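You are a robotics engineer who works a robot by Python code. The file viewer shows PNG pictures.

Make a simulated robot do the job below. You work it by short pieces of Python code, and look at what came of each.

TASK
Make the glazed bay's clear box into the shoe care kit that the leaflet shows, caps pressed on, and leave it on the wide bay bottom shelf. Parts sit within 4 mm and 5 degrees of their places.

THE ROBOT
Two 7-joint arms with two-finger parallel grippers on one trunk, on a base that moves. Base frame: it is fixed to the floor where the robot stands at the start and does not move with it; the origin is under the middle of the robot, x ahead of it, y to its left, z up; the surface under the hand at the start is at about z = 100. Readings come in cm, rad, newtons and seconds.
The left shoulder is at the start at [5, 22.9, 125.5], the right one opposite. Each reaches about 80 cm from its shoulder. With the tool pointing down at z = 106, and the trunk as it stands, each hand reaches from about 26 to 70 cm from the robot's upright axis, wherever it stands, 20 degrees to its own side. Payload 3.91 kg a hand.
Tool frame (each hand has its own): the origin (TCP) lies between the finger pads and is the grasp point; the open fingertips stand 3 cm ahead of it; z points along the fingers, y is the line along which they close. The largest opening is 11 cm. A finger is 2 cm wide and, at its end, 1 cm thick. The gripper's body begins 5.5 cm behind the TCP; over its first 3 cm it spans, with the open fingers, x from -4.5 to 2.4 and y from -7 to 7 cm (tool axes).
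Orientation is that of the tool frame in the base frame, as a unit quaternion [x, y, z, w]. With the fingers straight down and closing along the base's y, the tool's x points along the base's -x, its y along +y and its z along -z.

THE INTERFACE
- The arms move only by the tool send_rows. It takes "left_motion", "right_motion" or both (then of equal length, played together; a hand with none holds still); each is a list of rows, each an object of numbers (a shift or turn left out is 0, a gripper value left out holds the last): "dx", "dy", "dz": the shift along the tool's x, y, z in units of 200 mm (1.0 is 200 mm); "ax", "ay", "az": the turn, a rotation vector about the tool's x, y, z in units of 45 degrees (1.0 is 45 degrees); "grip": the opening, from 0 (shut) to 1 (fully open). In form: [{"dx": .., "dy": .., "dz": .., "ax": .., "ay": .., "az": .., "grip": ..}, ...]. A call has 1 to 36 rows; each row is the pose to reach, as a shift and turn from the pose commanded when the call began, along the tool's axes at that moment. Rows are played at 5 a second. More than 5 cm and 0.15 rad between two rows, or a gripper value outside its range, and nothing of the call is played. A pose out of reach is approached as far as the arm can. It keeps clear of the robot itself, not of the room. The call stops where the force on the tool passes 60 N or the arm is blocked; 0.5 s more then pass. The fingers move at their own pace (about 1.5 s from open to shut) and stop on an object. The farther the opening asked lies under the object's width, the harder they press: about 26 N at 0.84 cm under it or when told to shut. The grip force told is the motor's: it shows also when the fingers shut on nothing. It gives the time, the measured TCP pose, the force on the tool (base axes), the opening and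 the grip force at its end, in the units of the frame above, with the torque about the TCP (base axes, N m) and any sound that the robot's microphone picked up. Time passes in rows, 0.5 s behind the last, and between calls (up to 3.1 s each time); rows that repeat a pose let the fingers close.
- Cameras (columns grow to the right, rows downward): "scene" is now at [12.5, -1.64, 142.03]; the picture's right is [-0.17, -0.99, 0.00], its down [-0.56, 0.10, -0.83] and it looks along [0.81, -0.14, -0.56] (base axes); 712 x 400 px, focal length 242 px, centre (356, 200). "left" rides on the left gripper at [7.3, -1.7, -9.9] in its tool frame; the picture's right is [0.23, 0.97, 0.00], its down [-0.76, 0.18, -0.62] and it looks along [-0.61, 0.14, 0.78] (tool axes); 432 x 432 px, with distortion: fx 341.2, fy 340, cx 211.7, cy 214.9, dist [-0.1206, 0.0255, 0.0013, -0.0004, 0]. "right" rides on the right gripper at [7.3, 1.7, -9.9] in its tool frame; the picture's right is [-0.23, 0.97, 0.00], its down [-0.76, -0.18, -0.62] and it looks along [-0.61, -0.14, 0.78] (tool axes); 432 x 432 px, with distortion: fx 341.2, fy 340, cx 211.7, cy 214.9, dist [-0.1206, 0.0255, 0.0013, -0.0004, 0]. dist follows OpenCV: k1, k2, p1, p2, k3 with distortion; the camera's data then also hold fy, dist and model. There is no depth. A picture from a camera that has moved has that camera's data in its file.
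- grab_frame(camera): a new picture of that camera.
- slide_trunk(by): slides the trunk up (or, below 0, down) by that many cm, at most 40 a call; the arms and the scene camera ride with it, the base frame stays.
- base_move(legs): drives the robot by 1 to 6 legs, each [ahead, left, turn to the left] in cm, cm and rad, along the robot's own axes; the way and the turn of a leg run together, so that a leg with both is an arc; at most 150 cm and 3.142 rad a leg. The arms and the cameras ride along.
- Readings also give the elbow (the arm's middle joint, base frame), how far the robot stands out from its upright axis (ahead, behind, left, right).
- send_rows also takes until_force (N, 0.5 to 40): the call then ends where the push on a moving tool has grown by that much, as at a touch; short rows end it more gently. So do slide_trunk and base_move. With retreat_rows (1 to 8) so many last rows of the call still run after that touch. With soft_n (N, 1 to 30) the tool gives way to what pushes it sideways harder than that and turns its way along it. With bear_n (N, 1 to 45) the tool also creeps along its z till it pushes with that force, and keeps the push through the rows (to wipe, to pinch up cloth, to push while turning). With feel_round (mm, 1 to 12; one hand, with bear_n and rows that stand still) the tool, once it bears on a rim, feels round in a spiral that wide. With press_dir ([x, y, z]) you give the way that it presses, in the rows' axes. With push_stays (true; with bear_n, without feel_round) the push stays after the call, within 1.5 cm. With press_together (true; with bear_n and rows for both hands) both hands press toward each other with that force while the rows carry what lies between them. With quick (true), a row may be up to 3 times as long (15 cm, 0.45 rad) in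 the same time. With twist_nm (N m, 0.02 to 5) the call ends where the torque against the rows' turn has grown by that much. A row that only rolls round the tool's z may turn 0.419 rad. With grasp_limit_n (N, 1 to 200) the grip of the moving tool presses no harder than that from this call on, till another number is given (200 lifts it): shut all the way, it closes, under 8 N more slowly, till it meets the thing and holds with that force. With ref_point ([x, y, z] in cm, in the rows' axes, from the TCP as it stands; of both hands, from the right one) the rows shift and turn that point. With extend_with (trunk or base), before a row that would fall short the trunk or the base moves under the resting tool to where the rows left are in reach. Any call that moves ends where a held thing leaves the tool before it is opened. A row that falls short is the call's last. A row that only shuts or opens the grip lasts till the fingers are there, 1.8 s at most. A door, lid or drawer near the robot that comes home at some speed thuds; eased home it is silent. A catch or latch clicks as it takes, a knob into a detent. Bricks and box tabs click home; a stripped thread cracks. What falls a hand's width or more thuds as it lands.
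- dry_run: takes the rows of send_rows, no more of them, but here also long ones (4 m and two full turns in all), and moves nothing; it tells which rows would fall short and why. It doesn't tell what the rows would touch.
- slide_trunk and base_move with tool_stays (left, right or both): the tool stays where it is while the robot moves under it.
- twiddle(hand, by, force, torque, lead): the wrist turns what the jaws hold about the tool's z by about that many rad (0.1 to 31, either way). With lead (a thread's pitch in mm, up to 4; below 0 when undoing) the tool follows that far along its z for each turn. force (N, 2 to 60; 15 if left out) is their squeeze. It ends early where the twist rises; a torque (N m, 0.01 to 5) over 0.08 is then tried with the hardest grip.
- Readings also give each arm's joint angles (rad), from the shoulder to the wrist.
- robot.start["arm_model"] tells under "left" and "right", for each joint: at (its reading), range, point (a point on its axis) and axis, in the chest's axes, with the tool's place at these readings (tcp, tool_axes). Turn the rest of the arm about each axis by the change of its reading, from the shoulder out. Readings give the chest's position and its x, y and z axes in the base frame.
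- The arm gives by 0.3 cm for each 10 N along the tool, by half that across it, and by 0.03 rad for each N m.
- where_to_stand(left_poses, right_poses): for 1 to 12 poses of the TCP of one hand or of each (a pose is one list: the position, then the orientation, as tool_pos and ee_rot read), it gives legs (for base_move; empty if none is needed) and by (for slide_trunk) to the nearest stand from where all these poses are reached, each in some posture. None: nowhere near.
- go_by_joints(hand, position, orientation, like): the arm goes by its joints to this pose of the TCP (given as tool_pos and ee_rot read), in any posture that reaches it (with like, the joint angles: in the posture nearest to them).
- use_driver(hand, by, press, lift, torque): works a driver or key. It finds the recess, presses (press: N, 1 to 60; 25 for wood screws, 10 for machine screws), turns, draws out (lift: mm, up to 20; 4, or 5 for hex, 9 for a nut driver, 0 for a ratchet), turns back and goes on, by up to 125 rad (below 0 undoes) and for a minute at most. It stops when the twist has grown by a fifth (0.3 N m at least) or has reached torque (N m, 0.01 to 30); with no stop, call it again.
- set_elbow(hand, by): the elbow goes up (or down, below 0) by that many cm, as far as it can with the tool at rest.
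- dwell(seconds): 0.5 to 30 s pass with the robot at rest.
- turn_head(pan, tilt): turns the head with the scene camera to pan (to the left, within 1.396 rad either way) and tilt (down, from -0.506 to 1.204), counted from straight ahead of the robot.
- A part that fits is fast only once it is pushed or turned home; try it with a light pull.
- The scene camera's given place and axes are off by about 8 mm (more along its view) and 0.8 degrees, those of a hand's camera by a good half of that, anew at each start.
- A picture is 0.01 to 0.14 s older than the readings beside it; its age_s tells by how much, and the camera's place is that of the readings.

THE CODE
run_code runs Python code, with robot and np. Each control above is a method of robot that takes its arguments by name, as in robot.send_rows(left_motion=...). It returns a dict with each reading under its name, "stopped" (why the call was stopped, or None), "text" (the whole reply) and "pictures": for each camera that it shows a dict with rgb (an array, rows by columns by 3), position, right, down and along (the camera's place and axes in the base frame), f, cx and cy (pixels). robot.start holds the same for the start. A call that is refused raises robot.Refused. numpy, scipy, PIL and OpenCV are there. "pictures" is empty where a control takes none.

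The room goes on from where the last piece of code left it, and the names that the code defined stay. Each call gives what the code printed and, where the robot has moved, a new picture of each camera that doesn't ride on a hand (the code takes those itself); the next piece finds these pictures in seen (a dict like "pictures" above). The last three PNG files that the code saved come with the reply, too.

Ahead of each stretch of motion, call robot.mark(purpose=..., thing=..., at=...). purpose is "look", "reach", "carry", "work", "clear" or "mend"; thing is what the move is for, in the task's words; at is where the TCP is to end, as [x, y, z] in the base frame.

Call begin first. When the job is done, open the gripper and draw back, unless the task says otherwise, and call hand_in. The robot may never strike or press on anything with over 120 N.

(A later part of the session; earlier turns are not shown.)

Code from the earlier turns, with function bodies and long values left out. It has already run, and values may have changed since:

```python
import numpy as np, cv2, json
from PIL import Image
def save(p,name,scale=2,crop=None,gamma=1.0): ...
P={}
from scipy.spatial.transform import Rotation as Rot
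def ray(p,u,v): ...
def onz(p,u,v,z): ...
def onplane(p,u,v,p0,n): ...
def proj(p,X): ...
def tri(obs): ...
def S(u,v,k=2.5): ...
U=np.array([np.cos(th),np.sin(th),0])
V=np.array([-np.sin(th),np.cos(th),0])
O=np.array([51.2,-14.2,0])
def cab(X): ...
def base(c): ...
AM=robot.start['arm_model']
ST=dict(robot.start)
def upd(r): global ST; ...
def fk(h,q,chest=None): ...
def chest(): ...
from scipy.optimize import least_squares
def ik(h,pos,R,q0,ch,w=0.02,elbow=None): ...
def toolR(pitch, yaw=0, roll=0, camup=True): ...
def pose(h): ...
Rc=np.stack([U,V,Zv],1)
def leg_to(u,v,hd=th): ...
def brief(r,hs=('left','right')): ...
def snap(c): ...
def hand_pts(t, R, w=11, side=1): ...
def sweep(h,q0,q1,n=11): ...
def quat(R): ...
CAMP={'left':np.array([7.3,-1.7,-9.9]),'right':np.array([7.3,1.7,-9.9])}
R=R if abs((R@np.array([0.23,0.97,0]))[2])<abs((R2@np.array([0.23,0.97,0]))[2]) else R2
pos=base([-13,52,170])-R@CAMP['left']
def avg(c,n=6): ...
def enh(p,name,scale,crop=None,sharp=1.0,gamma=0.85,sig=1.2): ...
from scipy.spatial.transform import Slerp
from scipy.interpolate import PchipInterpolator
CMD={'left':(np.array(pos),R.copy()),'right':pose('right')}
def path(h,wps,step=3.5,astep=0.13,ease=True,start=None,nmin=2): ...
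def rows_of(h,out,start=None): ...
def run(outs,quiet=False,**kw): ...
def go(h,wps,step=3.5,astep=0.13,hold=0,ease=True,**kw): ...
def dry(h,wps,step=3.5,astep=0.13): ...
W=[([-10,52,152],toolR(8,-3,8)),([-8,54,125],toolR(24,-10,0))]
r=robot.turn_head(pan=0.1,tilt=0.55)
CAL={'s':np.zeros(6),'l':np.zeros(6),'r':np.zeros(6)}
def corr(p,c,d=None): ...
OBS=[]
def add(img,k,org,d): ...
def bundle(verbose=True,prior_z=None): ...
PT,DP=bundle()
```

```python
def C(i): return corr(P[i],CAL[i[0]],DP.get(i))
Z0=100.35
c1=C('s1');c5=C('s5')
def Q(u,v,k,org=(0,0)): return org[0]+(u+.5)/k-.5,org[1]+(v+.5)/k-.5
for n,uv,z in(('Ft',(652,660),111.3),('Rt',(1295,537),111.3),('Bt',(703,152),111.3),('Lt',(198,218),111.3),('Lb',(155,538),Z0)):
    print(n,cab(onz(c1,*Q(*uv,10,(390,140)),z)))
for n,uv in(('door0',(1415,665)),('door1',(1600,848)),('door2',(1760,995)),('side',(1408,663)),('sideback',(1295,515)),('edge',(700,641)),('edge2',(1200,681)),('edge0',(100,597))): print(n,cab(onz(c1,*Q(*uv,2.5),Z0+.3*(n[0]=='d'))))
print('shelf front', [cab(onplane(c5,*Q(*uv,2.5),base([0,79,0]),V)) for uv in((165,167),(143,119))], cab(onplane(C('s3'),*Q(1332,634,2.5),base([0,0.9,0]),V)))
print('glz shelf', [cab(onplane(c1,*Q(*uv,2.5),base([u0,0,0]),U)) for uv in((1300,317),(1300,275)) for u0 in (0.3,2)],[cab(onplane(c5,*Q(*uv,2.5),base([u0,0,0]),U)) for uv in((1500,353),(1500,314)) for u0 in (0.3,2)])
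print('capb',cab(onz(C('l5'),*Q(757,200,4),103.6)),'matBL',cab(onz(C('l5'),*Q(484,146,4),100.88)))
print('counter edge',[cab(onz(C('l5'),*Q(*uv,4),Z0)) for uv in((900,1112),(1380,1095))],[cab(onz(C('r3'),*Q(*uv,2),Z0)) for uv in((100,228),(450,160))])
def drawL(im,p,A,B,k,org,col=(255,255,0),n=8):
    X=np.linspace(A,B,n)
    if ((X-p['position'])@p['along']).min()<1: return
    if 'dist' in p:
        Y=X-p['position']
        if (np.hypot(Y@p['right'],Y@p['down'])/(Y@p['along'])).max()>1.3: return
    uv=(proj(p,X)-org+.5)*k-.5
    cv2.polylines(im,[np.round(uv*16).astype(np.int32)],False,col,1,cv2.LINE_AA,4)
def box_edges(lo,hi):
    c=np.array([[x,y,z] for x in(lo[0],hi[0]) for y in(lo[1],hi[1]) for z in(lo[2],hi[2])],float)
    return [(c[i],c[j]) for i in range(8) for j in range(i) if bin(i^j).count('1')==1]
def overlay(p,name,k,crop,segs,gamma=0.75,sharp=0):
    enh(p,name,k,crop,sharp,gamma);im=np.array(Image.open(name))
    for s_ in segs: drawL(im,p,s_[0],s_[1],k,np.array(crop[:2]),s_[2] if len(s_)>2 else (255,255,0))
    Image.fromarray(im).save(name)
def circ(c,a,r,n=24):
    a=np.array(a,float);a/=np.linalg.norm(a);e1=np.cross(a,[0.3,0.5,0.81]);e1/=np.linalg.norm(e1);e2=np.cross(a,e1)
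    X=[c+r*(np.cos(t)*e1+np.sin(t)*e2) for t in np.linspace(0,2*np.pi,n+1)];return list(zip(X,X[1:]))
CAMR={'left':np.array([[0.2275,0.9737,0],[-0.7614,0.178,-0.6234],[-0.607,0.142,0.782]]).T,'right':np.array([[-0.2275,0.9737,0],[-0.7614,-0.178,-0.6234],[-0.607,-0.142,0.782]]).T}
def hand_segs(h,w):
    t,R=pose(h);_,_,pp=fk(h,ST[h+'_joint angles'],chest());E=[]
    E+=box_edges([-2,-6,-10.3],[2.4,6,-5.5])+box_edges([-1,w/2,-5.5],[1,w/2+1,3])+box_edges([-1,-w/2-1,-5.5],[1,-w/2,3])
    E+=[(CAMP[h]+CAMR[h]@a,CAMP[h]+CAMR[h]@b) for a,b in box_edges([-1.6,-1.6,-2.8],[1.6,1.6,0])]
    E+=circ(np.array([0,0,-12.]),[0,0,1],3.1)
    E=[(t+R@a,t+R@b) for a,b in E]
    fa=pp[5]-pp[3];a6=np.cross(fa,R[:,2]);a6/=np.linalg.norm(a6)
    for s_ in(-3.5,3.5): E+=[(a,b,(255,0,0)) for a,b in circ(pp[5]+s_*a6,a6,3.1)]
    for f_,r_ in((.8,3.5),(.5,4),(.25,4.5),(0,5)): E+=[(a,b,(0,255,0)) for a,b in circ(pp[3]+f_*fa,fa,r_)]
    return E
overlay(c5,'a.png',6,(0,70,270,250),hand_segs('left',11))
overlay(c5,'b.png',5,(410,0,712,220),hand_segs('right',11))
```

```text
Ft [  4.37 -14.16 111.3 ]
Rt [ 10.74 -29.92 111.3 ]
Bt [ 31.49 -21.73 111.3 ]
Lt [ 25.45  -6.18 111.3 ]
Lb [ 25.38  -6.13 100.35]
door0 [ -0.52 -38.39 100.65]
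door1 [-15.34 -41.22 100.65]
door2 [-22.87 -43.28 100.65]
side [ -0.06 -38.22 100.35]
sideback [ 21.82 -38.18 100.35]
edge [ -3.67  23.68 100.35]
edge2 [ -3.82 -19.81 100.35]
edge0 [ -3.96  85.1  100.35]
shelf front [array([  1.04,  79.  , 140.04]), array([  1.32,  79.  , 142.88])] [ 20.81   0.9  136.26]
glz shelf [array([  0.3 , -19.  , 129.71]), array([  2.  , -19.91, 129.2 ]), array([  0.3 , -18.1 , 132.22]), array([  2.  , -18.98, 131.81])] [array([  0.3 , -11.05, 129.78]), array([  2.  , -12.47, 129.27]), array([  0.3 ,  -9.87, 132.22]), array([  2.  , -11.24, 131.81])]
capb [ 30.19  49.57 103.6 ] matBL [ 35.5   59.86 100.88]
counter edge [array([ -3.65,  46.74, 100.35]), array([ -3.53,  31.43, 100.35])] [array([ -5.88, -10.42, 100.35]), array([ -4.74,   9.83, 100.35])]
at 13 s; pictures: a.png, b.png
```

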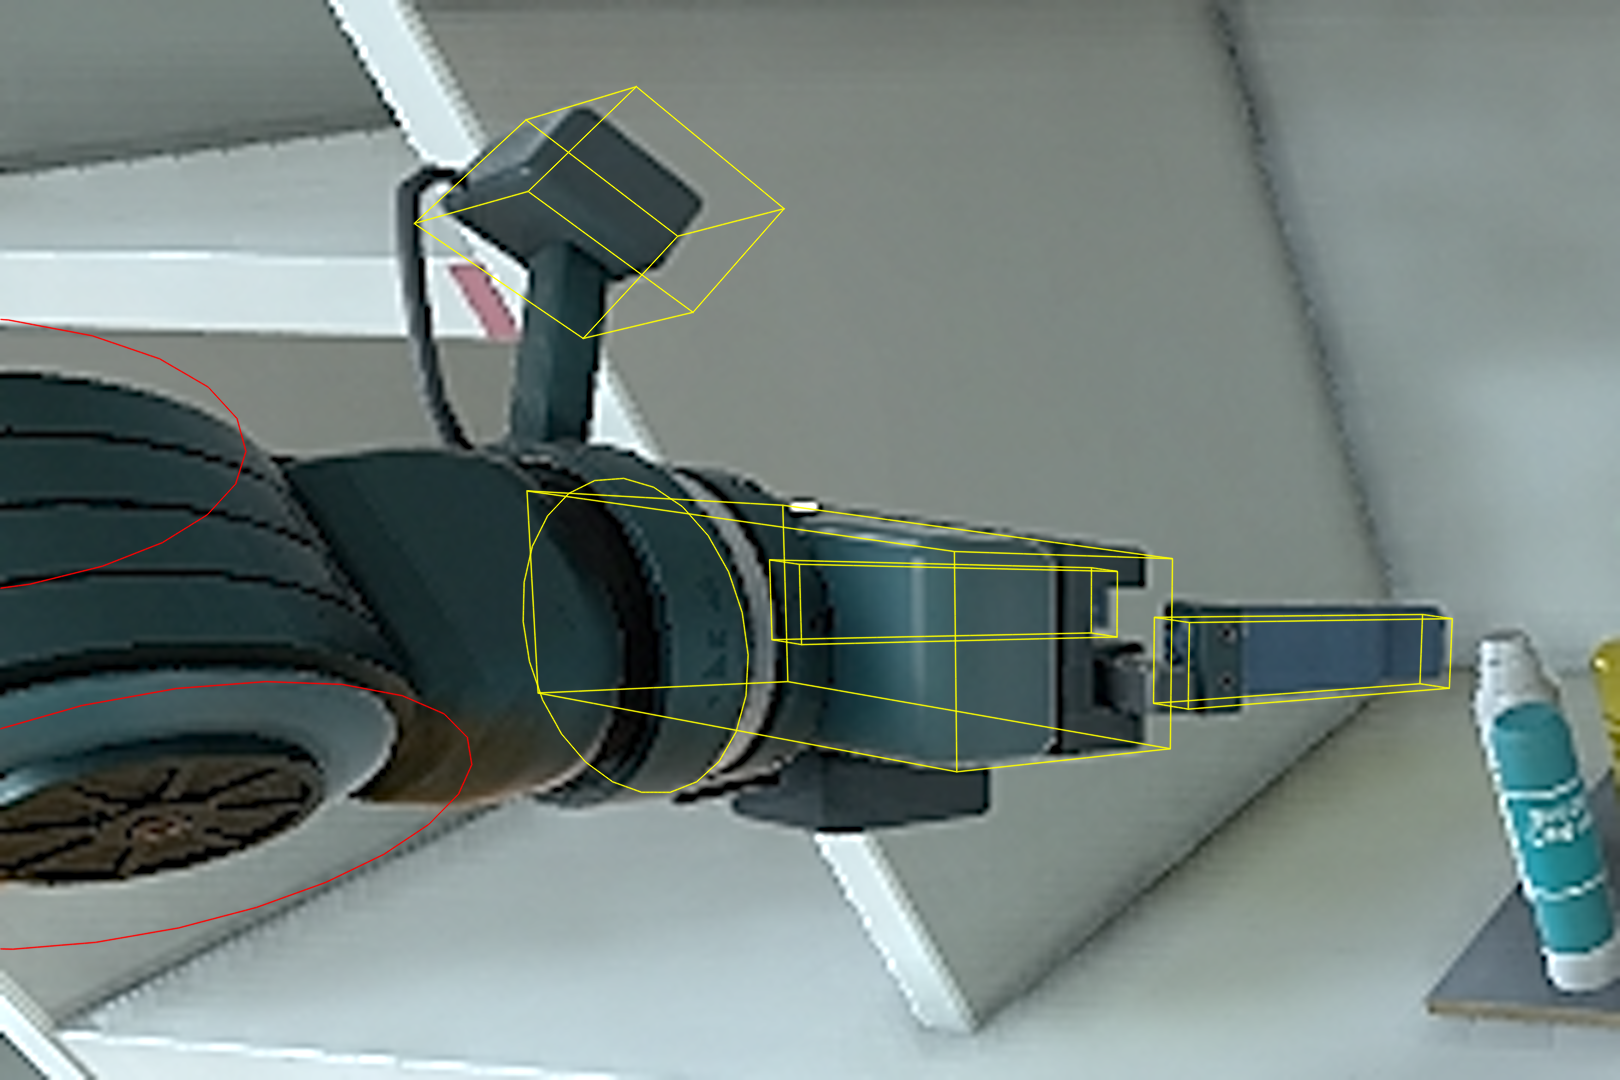

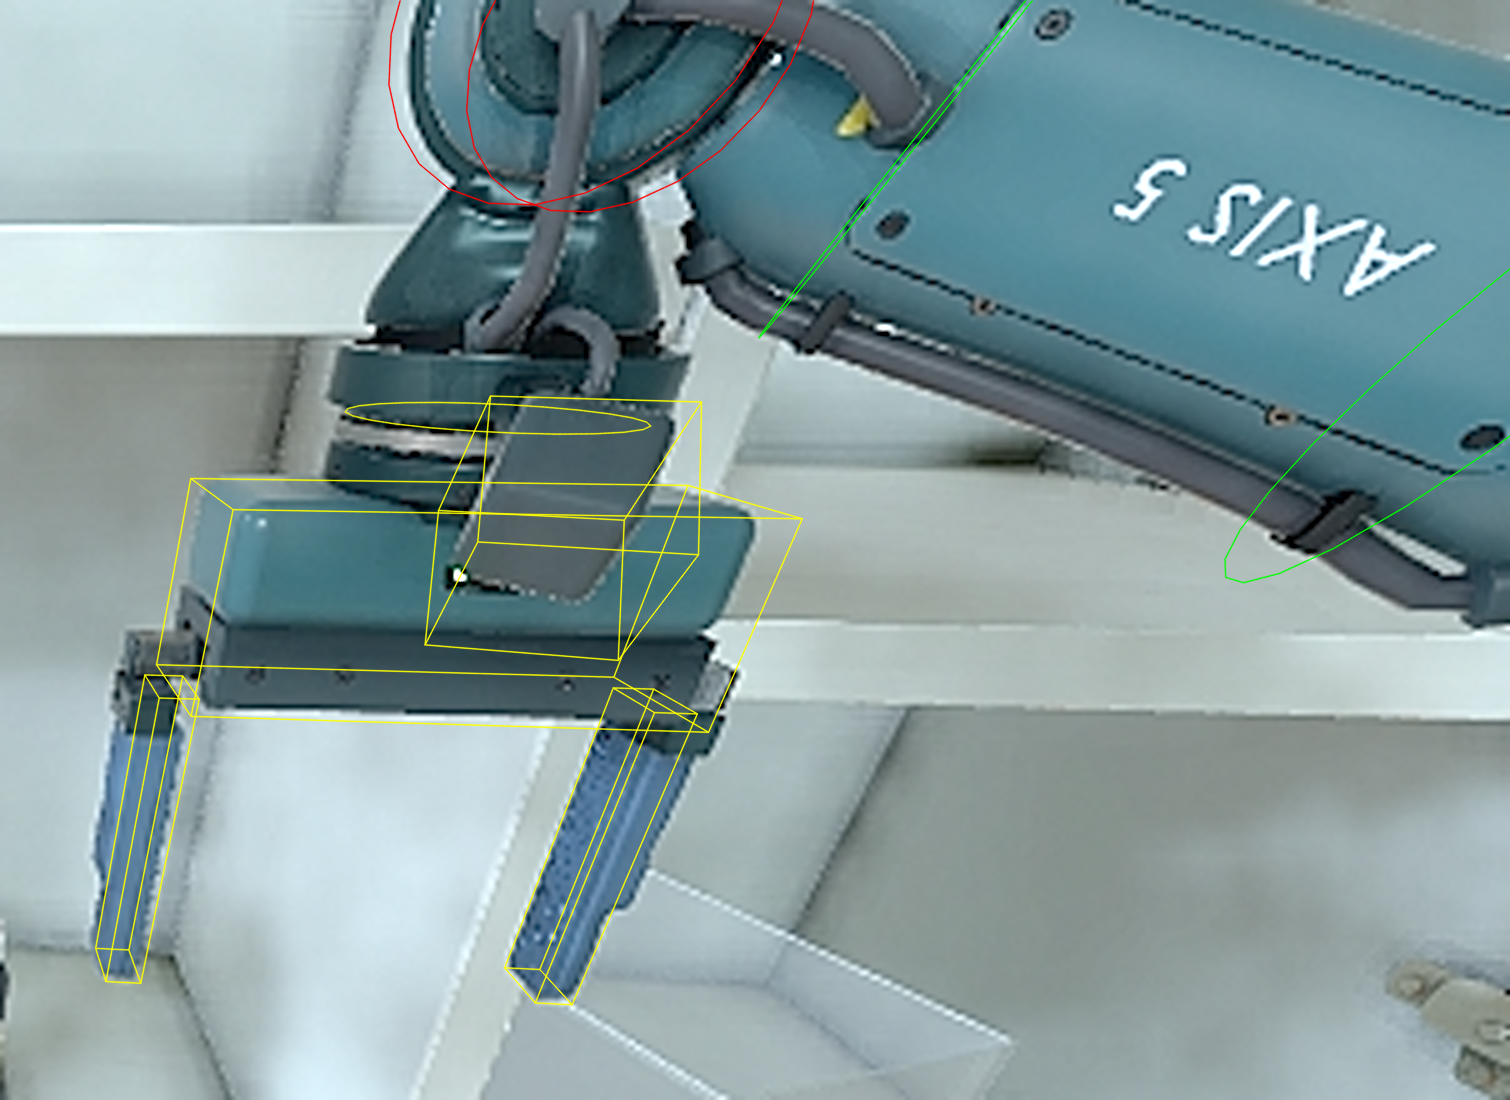

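```python
ZM=100.9
def obox(c,half,yaw=0): return ('b',np.array(c,float),np.array(half,float),np.radians(yaw))
def abox(lo,hi): lo=np.array(lo,float);hi=np.array(hi,float);return obox((lo+hi)/2,(hi-lo)/2)
def cyl(u,v,z0,z1,r): return ('c',np.array([u,v,(z0+z1)/2]),np.array([r,(z1-z0)/2]),0)
ENV={'counter':[abox([-4,-42,60],[40,125,Z0])],'lower':[abox([-7,-42,0],[40,125,92])],'mat':[abox([3.6,14,99],[35.6,59.8,ZM])],'partR':[abox([.2,-1.8,99],[40,.9,230])],'partL':[abox([.5,79,99],[40,81.8,230])],
 'sideR':[abox([0,-41,99],[40,-38.2,230])],'back':[abox([36.3,-42,99],[40,125,230])],'shelf':[abox([1,0,140],[40,80,143])],'gshelf':[abox([.3,-40,129.5],[40,0,132.3])],'lshelf':[abox([2,81,129],[40,120,132.5])],
 'door':[obox([-20.5-.2*1,-42.9-1,160],[21.5,1.2,60],12.4)],'hinge':[abox([-5,-40,106],[5,-35.5,116])]}
KIND={'can':[(0,15.0,2.1)],'tube':[(0,13.1,1.65)],'lace':[(0,12.7,1.55)],'polish':[(0,10.6,1.9),(10.6,12.5,1.4),(12.5,13.4,1.0)],'brush':[(0,3.2,1.5),(3.2,12.7,.68)],'cap':[(0,2.8,1.6)]}
IT={'blue':'can','green':'can','teal':'tube','beige':'tube','red':'tube','yellow':'lace','purple':'lace','white':'polish','brown':'polish','black':'polish','br1':'brush','br2':'brush','capk':'cap','capw':'cap','capb':'cap'}
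POS={n:cab(PT[n])[:2] for n in IT if n in PT};POS['capb']=np.array([30.2,49.6])
def put(n,uv,z): POS[n]=np.array(uv[:2]);ENV[n]=[cyl(uv[0],uv[1],z+a,z+b,r) for a,b,r in KIND[IT[n]]]
for n in IT: put(n,POS[n],ZM)
LD,HD,LC=21.9,7.3,16.1
def putdiv(n,c,yaw,z,L): ENV[n]=[obox([c[0],c[1],z+HD/2],[L/2,.15,HD/2],yaw)]+([obox([c[0],c[1],z+.15],[L/2,.7,.15],yaw)] if L>20 else [])
putdiv('L1',[5.2,26.75],88.8,ZM,LD);putdiv('L2',[24.15,25.7],116,ZM,LD)
for n,v in(('c1',49.05),('c2',45.55),('c3',42.0)): putdiv(n,[15.5,v],0,ZM,LC)
ENV['holders']=[abox([u-1,41,ZM],[u+1,50,ZM+1.6]) for u in(10,21)]
BL,BW,BH,BT=22.7,17.0,11.0,.25
def putbox(c,yaw):
    global BOX
    BOX=(np.array(c[:2],float),yaw);a=np.radians(yaw);d=np.array([np.cos(a),np.sin(a)]);e=np.array([-d[1],d[0]]);c=np.array(c[:2],float)
    ENV['box']=[obox([*(c+s_*d*(BL-BT)/2),Z0+BH/2],[BT/2,BW/2,BH/2],yaw) for s_ in(1,-1)]+[obox([*(c+s_*e*(BW-BT)/2),Z0+BH/2],[BL/2,BT/2,BH/2],yaw) for s_ in(1,-1)]+[obox([*c,Z0+BT/2],[BL/2,BW/2,BT/2],yaw)]
putbox([18.0,-18.0],21.2)
def sdf(pr,X):
    k,c,h,a=pr;Y=X-c
    if k=='b':
        if a: ca,sa=np.cos(a),np.sin(a);Y=np.stack([ca*Y[:,0]+sa*Y[:,1],-sa*Y[:,0]+ca*Y[:,1],Y[:,2]],1)
        q=np.abs(Y)-h
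    else: q=np.stack([np.hypot(Y[:,0],Y[:,1]),np.abs(Y[:,2])],1)-h
    return np.linalg.norm(np.maximum(q,0),axis=1)+np.minimum(q.max(1),0)
def surf(lo,hi,d=.6):
    ax=[np.linspace(l,h,max(2,int(np.ceil((h-l)/d))+1)) for l,h in zip(lo,hi)];G=np.stack(np.meshgrid(*ax,indexing='ij'),-1).reshape(-1,3)
    return G[(np.isclose(G,lo)|np.isclose(G,hi)).any(1)]
def cylpts(z0,z1,r,n=20,d=.7):
    t=np.linspace(0,2*np.pi,n,endpoint=False);return np.array([[r*np.cos(a),r*np.sin(a),z] for a in t for z in np.linspace(z0,z1,int((z1-z0)/d)+2)])
FING=np.vstack([surf([-1,0,1.3],[1,1,3],.5),surf([-1,0,-5.5],[1,1.55,1.3],.5)])
BODY=np.vstack([surf([-2.3,-5.7,-10.2],[2.4,5.7,-5.5],.7),surf([-4.5,-3,-10.2],[-2.3,3,-6.0],.7),cylpts(-15,-10.2,3.4)])
CAMB={h:np.vstack([surf([-1.35,-1.35,-3],[1.35,1.35,0],.7)@CAMR[h].T+CAMP[h],surf([3,-1,-13.5],[7.5,1,-10.5],1.)+[0,CAMP[h][1]*.7,0]]) for h in CAMP}
def tocab(X): X=X-O;return np.stack([X@U,X@V,X[:,2]],1)
def parts(h,t,R,w,pp=None,held=None):
    F=np.vstack([FING+[0,w/2,0],FING*[1,-1,1]-[0,w/2,0]])
    out={'fing':(F@R.T+t,0),'body':(BODY@R.T+t,0),'cam':(CAMB[h]@R.T+t,0)}
    if pp is not None:
        fa=pp[5]-pp[3];a6=np.cross(fa,R[:,2]);a6/=np.linalg.norm(a6)+1e-9;e1=fa/np.linalg.norm(fa);e2=np.cross(a6,e1)
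        out['wrist']=(cylpts(-3.6,3.6,3.1)@np.stack([e1,e2,a6])+pp[5],0)
        f_=np.linspace(0,.87,14);out['fore']=(pp[3]+f_[:,None]*fa,np.interp(f_,[0,.3,.6,.87],[5.6,5,4.4,3.7]))
        f_=np.linspace(0,1,10);out['upper']=(pp[1]+f_[:,None]*(pp[3]-pp[1]),5.6)
    if held is not None: out['held']=(held@R.T+t,0)
    return {k:(tocab(v[0]),v[1]) for k,v in out.items()}
def clear(h,t,R,w,pp=None,held=None,skip=(),lim=1.5):
    res={}
    for k,(X,rad) in parts(h,t,R,w,pp,held).items():
        c=X.mean(0);rr=np.linalg.norm(X-c,axis=1).max()+np.max(rad)
        for n,prs in ENV.items():
            if n in skip or (k,n) in skip: continue
            for pr in prs:
                if sdf(pr,c[None])[0]>rr+lim: continue
                d=(sdf(pr,X)-rad).min()
                if d<lim: res[k+'-'+n]=min(d,res.get(k+'-'+n,9))
    return res
def jac(h,q,ch):
    m=AM[h];R=np.eye(3);t=np.zeros(3);pts=[];ax=[]
    for i in range(7):
        p=R@np.array(m['point'][i])+t;a=R@np.array(m['axis'][i]);a/=np.linalg.norm(a);pts.append(p);ax.append(a)
        Ri=cv2.Rodrigues(a*(q[i]-m['at'][i]))[0];R=Ri@R;t=Ri@(t-p)+p
    c,Rr=ch;tcp=Rr@(R@np.array(m['tcp'])+t)+c;Rt=Rr@R@np.array(m['tool_axes']).T;pts=np.array(pts)@Rr.T+c;ax=np.array(ax)@Rr.T
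    return tcp,Rt,pts,np.vstack([np.cross(ax,tcp-pts).T,20*ax.T])
def track(h,q,pos,R,ch):
    rg=np.array(AM[h]['range']);q=np.array(q,float)
    for it in range(40):
        t,Rt,pp,J=jac(h,q,ch);e=np.concatenate([pos-t,20*Rot.from_matrix(R@Rt.T).as_rotvec()])
        if np.linalg.norm(e)<0.02: break
        Wt=np.ones(7)
        for _ in range(3):
            Jw=J*Wt;dq=Wt*(Jw.T@np.linalg.solve(Jw@Jw.T+0.3*np.eye(6),e));m=np.abs(dq).max()
            if m>.2: dq*=.2/m
            bad=((q+dq<rg[:,0]+.02)&(dq<0))|((q+dq>rg[:,1]-.02)&(dq>0))
            if not (bad&(Wt>0)).any(): break
            Wt[bad]=0
        q=np.clip(q+dq,rg[:,0],rg[:,1])
    return q,np.linalg.norm(e),pp
def check(h,out,w=None,q=None,ch=None,held=None,skip=(),lim=1.5,start=None,show=True):
    q=np.array(ST[h+'_joint angles'] if q is None else q);ch=ch or chest();w=ST[h+'_width'] if w is None else w
    worst={};emax=0;qs=[];prev=start or CMD[h]
    for i,(p,R,g) in enumerate(out):
        if g is not None and held is None: w=g
        for a in(.5,1):
            pi=prev[0]+a*(p-prev[0]);Ri=prev[1]@Rot.from_rotvec(a*Rot.from_matrix(prev[1].T@R).as_rotvec()).as_matrix()
            q,e,pp=track(h,q,pi,Ri,ch);emax=max(emax,e);qs.append(q)
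            for k,d in clear(h,pi,Ri,w,pp,held,skip,lim).items():
                if k not in worst or d<worst[k][0]: worst[k]=(d,i)
        prev=(p,R)
    qs=np.array(qs)
    if show:
        print(len(out),'rows, ik err %.2f'%emax,'q end',q,'elb',cab(pp[3]),'q4 %.2f..%.2f q5 %.2f..%.2f q6 %.2f..%.2f q7 %.2f..%.2f'%tuple(x for j in(3,4,5,6) for x in(qs[:,j].min(),qs[:,j].max())))
        print('   ',', '.join('%s %.1f@%d'%(k,d,i) for k,(d,i) in sorted(worst.items(),key=lambda x:x[1][0])))
    return q
def stand(u,v,z=125.5): return (base([u,v,z]),Rc)
qR=np.array(ST['right_joint angles'])
# box pick, camera down
for bu,bv in((-48,14),(-46,20)):
  ch=stand(bu,bv);t0,R0,_=fk('right',qR,ch);print('start',cab(t0))
  for cu in(False,True):
    Rg=toolR(45 if not cu else 40,21.2,0,cu);G=np.array([18.66,-26.84,109.7 if not cu else 111.3])
    q,e=ik('right',base(G),Rg,np.array([1.5,.9,-1.4,1.0,-1.5,1.2,-2.0 if not cu else 1]),ch,w=.001,elbow=124)
    print(cu,q,e,cab(fk('right',q,ch)[2][3]),{k:round(v,1) for k,v in clear('right',base(G),Rg,2.5,fk('right',q,ch)[2],lim=2.5).items()})
```

```text
start [ -1.65   1.32 127.08]
False [ 1.77  1.   -1.98  1.32 -1.58  0.55 -3.  ] 3.709480406286311 [-24.86 -33.96 128.31] {'fing-box': np.float64(1.0), 'body-box': np.float64(0.6), 'fore-gshelf': np.float64(2.4)}
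True [ 1.48  1.01 -1.48  1.15 -1.34  0.72 -0.36] 1.9415626868290097e-07 [-24.91 -34.11 124.  ] {'fing-box': np.float64(1.0), 'body-box': np.float64(0.4), 'wrist-sideR': np.float64(1.6), 'wrist-gshelf': np.float64(1.9), 'fore-sideR': np.float64(1.9), 'fore-gshelf': np.float64(2.1), 'fore-door': np.float64(1.8)}
start [  0.35   7.32 127.08]
False [ 1.88  1.09 -2.15  1.35 -1.58  0.48 -3.  ] 5.303784581965506 [-25.54 -29.57 129.32] {'fing-box': np.float64(1.0), 'body-box': np.float64(0.6)}
True [ 1.46  1.09 -1.46  1.06 -1.19  0.77 -0.58] 2.2997440286158605e-07 [-24.85 -29.39 124.  ] {'fing-box': np.float64(1.0), 'body-box': np.float64(0.4), 'wrist-sideR': np.float64(1.5), 'wrist-gshelf': np.float64(1.6), 'fore-gshelf': np.float64(2.1)}
at 13 s; pictures: none, as the robot has not moved
```

```python
CMD['right']=pose('right')
b0=cab(ST['chest position']);print(b0)
def rel(x,y,z): return [b0[0]+x,b0[1]+y,z]
for tgt,pit,yaw in(((28,31,112),-10,-25),((29,30,110),-12,-22),((27,32,116),-3,-28),((27,33,121),5,-30)):
    o=path('left',[(rel(*tgt),toolR(pit,yaw,0))]);print(tgt);check('left',o);dry('left',[(rel(*tgt),toolR(pit,yaw,0))])
Rpre=toolR(27,6)
for mid in (toolR(70,0,90),toolR(70,0,-90)):
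    W=[([-10,-6,121],mid),([-10.5,-25,117],Rpre,3.0)]
    o=path('right',W);check('right',o,lim=4);dry('right',W)
```

```text
[-55.28  21.96 125.51]
(28, 31, 112)
8 rows, ik err 2.56 q end [ 1.68  2.31 -2.46  2.47  0.67  0.59 -2.98] elb [-70.24  68.49 121.74] q4 2.32..2.48 q5 0.67..1.15 q6 -0.80..0.59 q7 -2.98..-2.30
    
8 rows; left hand would fall short: row 3, 4, 5, 6, 7, 8 (row 3: joint 4 at its end (1 is at the shoulder); short by 0.9 cm and 0.017 rad; another posture of the arm reaches the last pose; with extend_with the robot looks for a place from which the rows are in reach)
(29, 30, 110)
8 rows, ik err 2.45 q end [ 1.78  2.33 -2.54  2.45  0.63  0.53 -2.98] elb [-70.21  68.08 119.66] q4 2.32..2.48 q5 0.57..0.97 q6 -0.80..0.53 q7 -2.98..-2.22
    
8 rows; left hand would fall short: row 3, 4, 5, 6, 7, 8 (row 3: joint 4 at its end (1 is at the shoulder); short by 1.2 cm and 0.035 rad; another posture of the arm reaches the last pose; with extend_with the robot looks for a place from which the rows are in reach)
(27, 32, 116)
8 rows, ik err 2.37 q end [ 1.    2.23 -1.86  2.48  0.9   0.82 -2.97] elb [-65.48  70.5  134.53] q4 2.32..2.48 q5 0.90..1.35 q6 -0.81..0.82 q7 -2.97..-2.33
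    
8 rows; left hand would fall short: row 4, 5, 6, 7, 8 (row 4: joint 4 at its end (1 is at the shoulder); short by 3.3 cm and 0.087 rad; the last pose is in reach with the trunk moved by -25.0 cm; with extend_with the robot looks for a place from which the rows are in reach)
(27, 33, 121)
7 rows, ik err 2.46 q end [ 0.31  2.52 -1.31  2.48  1.09  1.14 -2.82] elb [-57.27  64.35 148.72] q4 2.32..2.48 q5 1.02..1.53 q6 -0.82..1.14 q7 -2.97..-2.35
    
7 rows; left hand would fall short: row 4, 5, 6, 7 (row 4: joint 4 at its end (1 is at the shoulder); short by 3.4 cm and 0.07 rad; the last pose is in reach with the trunk moved by -15.0 cm; with extend_with the robot looks for a place from which the rows are in reach)
27 rows, ik err 31.44 q end [ 2.24  0.35 -2.54  2.49 -2.27  1.9  -2.95] elb [-25.86 -10.29 142.42] q4 1.52..2.49 q5 -2.49..-1.28 q6 1.21..1.99 q7 -2.95..-2.11
    fing-partR 3.5@8
27 rows; right hand would fall short: row 8, 9, 10, 11, 12, 13, 14, 15, 16, 17, 18, 19, 20, 21, 22, 23, 24, 25, 26 (row 8: joint 7 at its end (1 is at the shoulder); short by 0.6 cm and 0.07 rad; another posture of the arm reaches the last pose; with extend_with the robot looks for a place from which the rows are in reach)
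26 rows, ik err 0.02 q end [ 1.72  1.87 -1.68  2.07 -1.79  0.53  0.22] elb [-57.06 -31.18 124.21] q4 1.52..2.10 q5 -1.79..-1.27 q6 0.53..1.89 q7 -2.04..0.22
    fing-partR 2.9@10
26 rows; every row is in reach
at 13 s; pictures: scene
```

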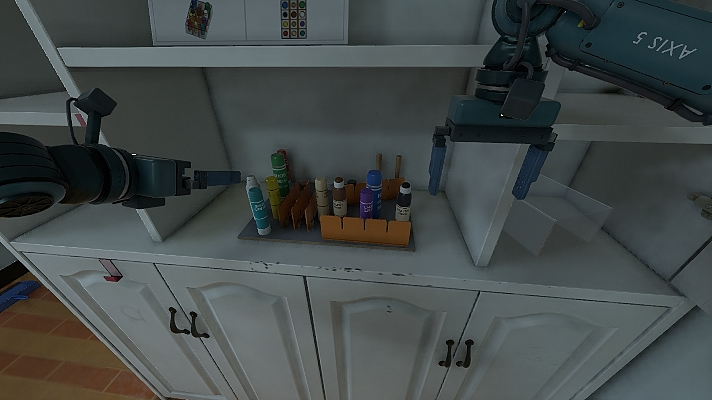

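```python
WL=[(rel(36,36,121),toolR(14,-24,0),0.6),(rel(30,36,119),toolR(8,-33,0))]
oL=path('left',WL,step=2.0,astep=0.06);check('left',oL);dry('left',WL)
WR=[([-11,-6,121],toolR(68,0,-90)),([-10.5,-25,117],Rpre,3.0)]
oR=path('right',WR,astep=0.14);check('right',oR,lim=4)
print(len(oL),len(oR))
```

```text
11 rows, ik err 0.05 q end [ 0.62  2.38 -1.33  2.42  0.94  0.79 -2.64] elb [-62.29  67.69 142.93] q4 2.30..2.43 q5 0.94..1.57 q6 -0.82..0.79 q7 -2.97..-2.35
    
7 rows; every row is in reach
25 rows, ik err 0.02 q end [ 1.73  1.87 -1.69  2.07 -1.79  0.53  0.21] elb [-57.05 -31.17 124.13] q4 1.53..2.14 q5 -1.79..-1.27 q6 0.53..1.89 q7 -2.04..0.21
    fing-partR 3.9@9
11 25
at 13 s; pictures: scene
```

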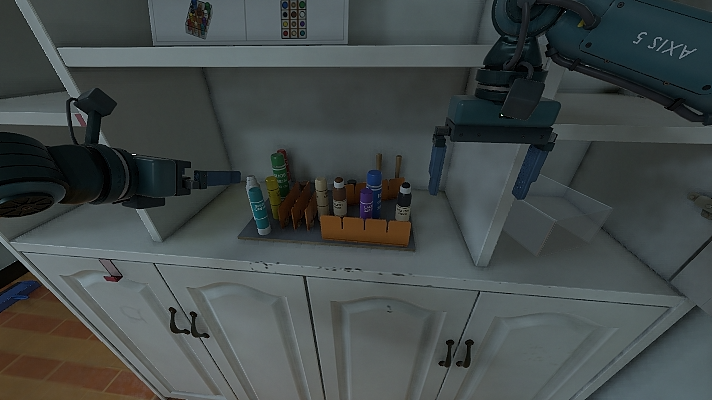

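```python
robot.mark(purpose="reach", thing="clear box", at=list(base([-1.3,-27,117])))
r=run({'left':oL,'right':oR})
def drive(legs,**kw):
    r=robot.base_move(legs=legs,**kw);brief(r)
    for h in CMD: CMD[h]=pose(h)
    print('base',cab(ST['chest position']),ST['robot x, y, heading'],ST['stands out']);return r
if not r['stopped']:
    upd(robot.turn_head(pan=-0.45,tilt=0.6))
    P['s6']=avg('scene',3);enh(P['s6'],'a.png',2.5,None,0,0.7)
    q=check('right',[(CMD['right'][0]+9.3*U-2*V,CMD['right'][1],None)],ch=stand(-46,20),lim=4,start=(CMD['right'][0]+9.3*U-2*V,CMD['right'][1]))
```

```text
t 20.8 stopped: None
  left [-25.32  57.95 119.12] pitch 8.2 yaw -32.7 w 0.53 gf 0.0 F(uvz) [-0.54 -1.4  -0.9 ] T [-0.01 -0.01 -0.01] q [0.97, 2.349, -1.457, 2.421, 0.627, 0.597, -2.33] elb [-67.18  68.35 136.71]
  right [-10.72 -25.01 117.11] pitch 27.1 yaw 6.1 w 3.01 gf 0.1 F(uvz) [-0.1  -0.03  0.5 ] T [-0.01 -0.   -0.02] q [1.827, 1.873, -1.744, 2.072, -1.766, 0.578, 0.182] elb [-56.75 -30.82 123.11]
  > left joints allow a turn about the tool's z of: [2.269, -5.934]
  > right joints allow a turn about the tool's z of: [2.793, -3.142]
1 rows, ik err 0.02 q end [ 1.82  1.86 -1.76  2.07 -1.79  0.56  0.2 ] elb [-47.71 -33.15 123.4 ] q4 2.07..2.07 q5 -1.79..-1.79 q6 0.56..0.56 q7 0.20..0.20
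    body-hinge 3.0@0
at 22 s; pictures: scene, a.png
```

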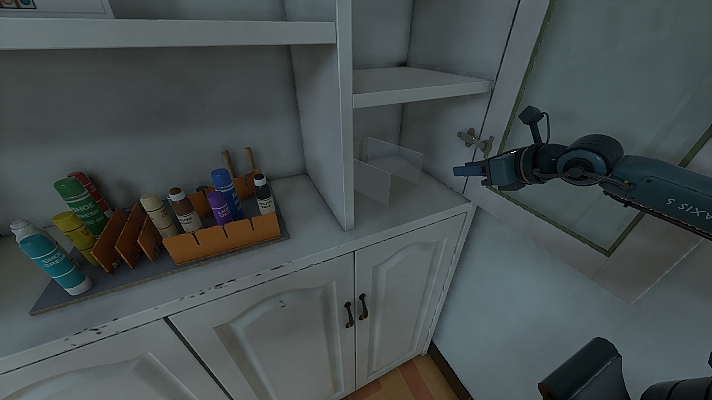

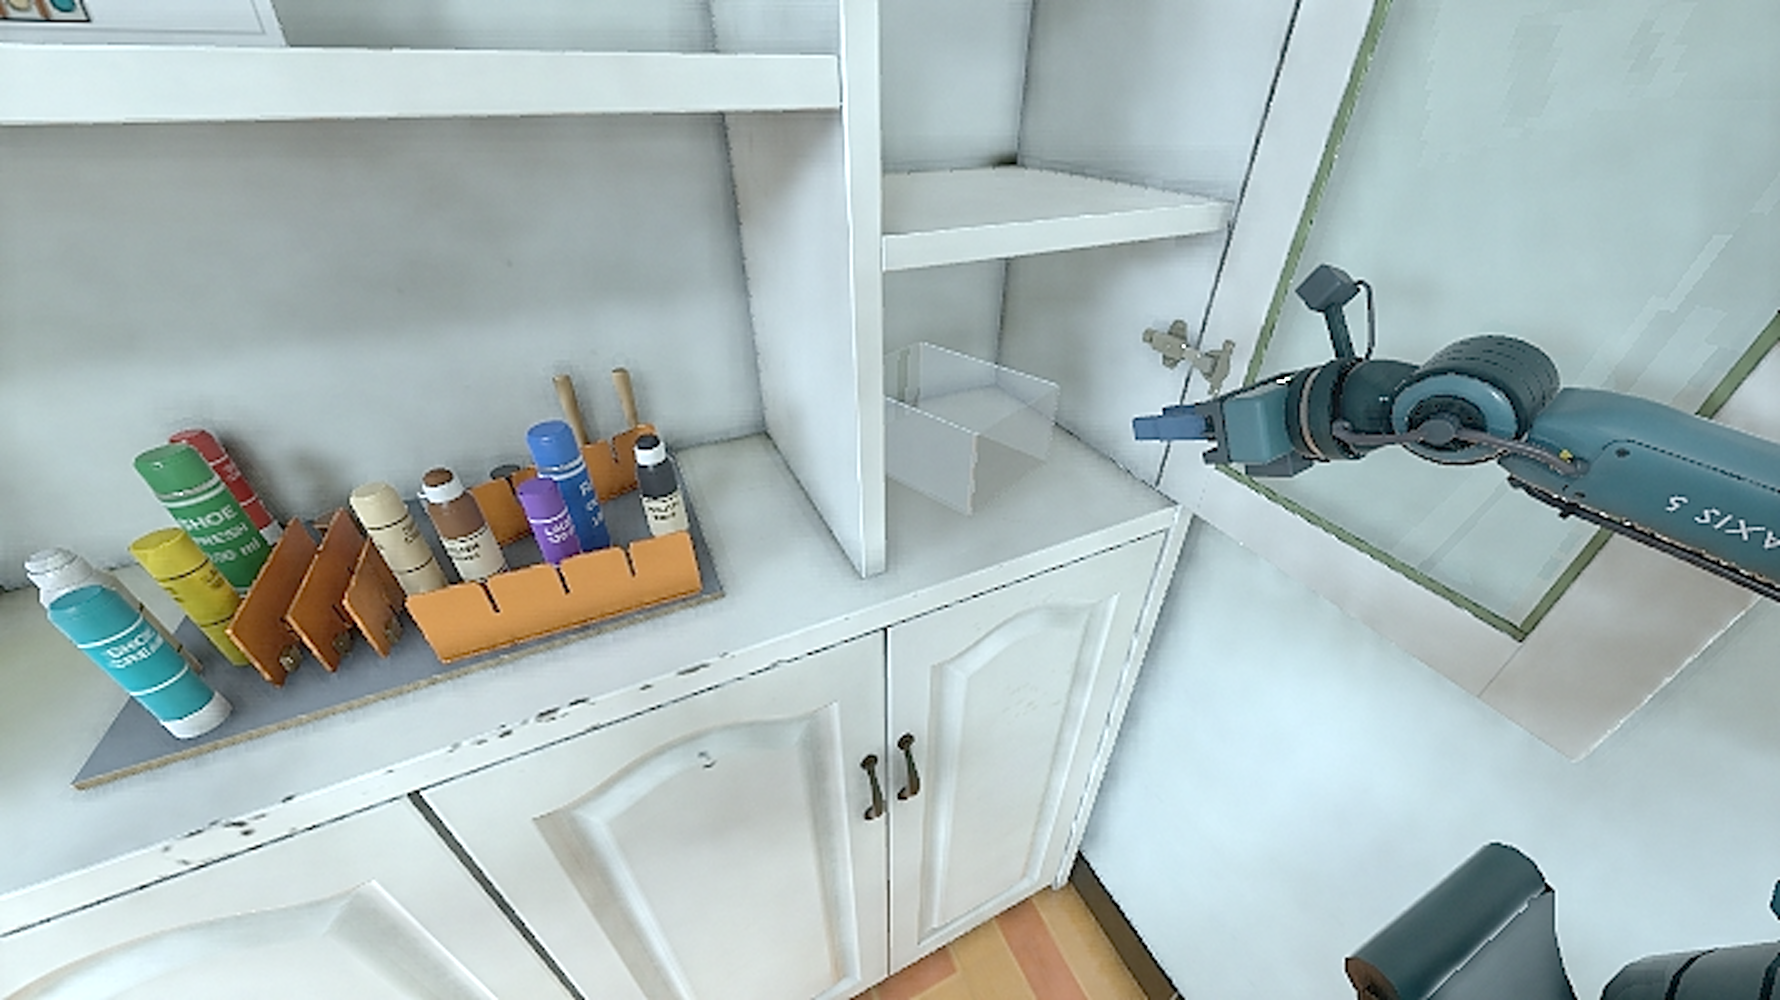

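```python
P['r6']=avg('right',3)
r=drive([leg_to(-46,20.5)])
P['s7']=avg('scene',4);P['r7']=avg('right',4)
def box_segs(c,yaw,z0=None,inner=False):
    z0=Z0 if z0 is None else z0
    a=np.radians(yaw);M=np.array([[np.cos(a),-np.sin(a),0],[np.sin(a),np.cos(a),0],[0,0,1]]);c=np.array([c[0],c[1],z0])
    return [(base(c+M@p),base(c+M@q)) for p,q in box_edges([-BL/2,-BW/2,0],[BL/2,BW/2,BH])]
overlay(C('s7'),'a.png',7,(340,90,560,250),box_segs(*BOX))
overlay(C('r7'),'b.png',3.5,(0,0,432,300),box_segs(*BOX))
enh(P['r7'],'c.png',3.5,(0,0,432,300),1.0,1.0)
```

```text
t 23.8 stopped: None
  left [-15.73  56.14 119.22] pitch 8.1 yaw -32.9 w 0.53 gf 0.0 F(uvz) [ 0.13 -0.48  0.4 ] T [ 0.01  0.02 -0.04] q [0.97, 2.349, -1.457, 2.421, 0.627, 0.597, -2.33] elb [-57.49  66.81 136.81]
  right [ -1.45 -26.97 117.27] pitch 27.1 yaw 6.1 w 3.01 gf 0.0 F(uvz) [-0.2   1.09 -0.2 ] T [ 0.03 -0.03  0.03] q [1.827, 1.873, -1.744, 2.072, -1.766, 0.579, 0.182] elb [-47.88 -32.56 122.99]
base [-45.98  20.3  124.99] [12.27, 17.29, -0.274] [47.8, 29.5, 52.5, 58.5]
at 24 s; pictures: scene, a.png, b.png, c.png
```

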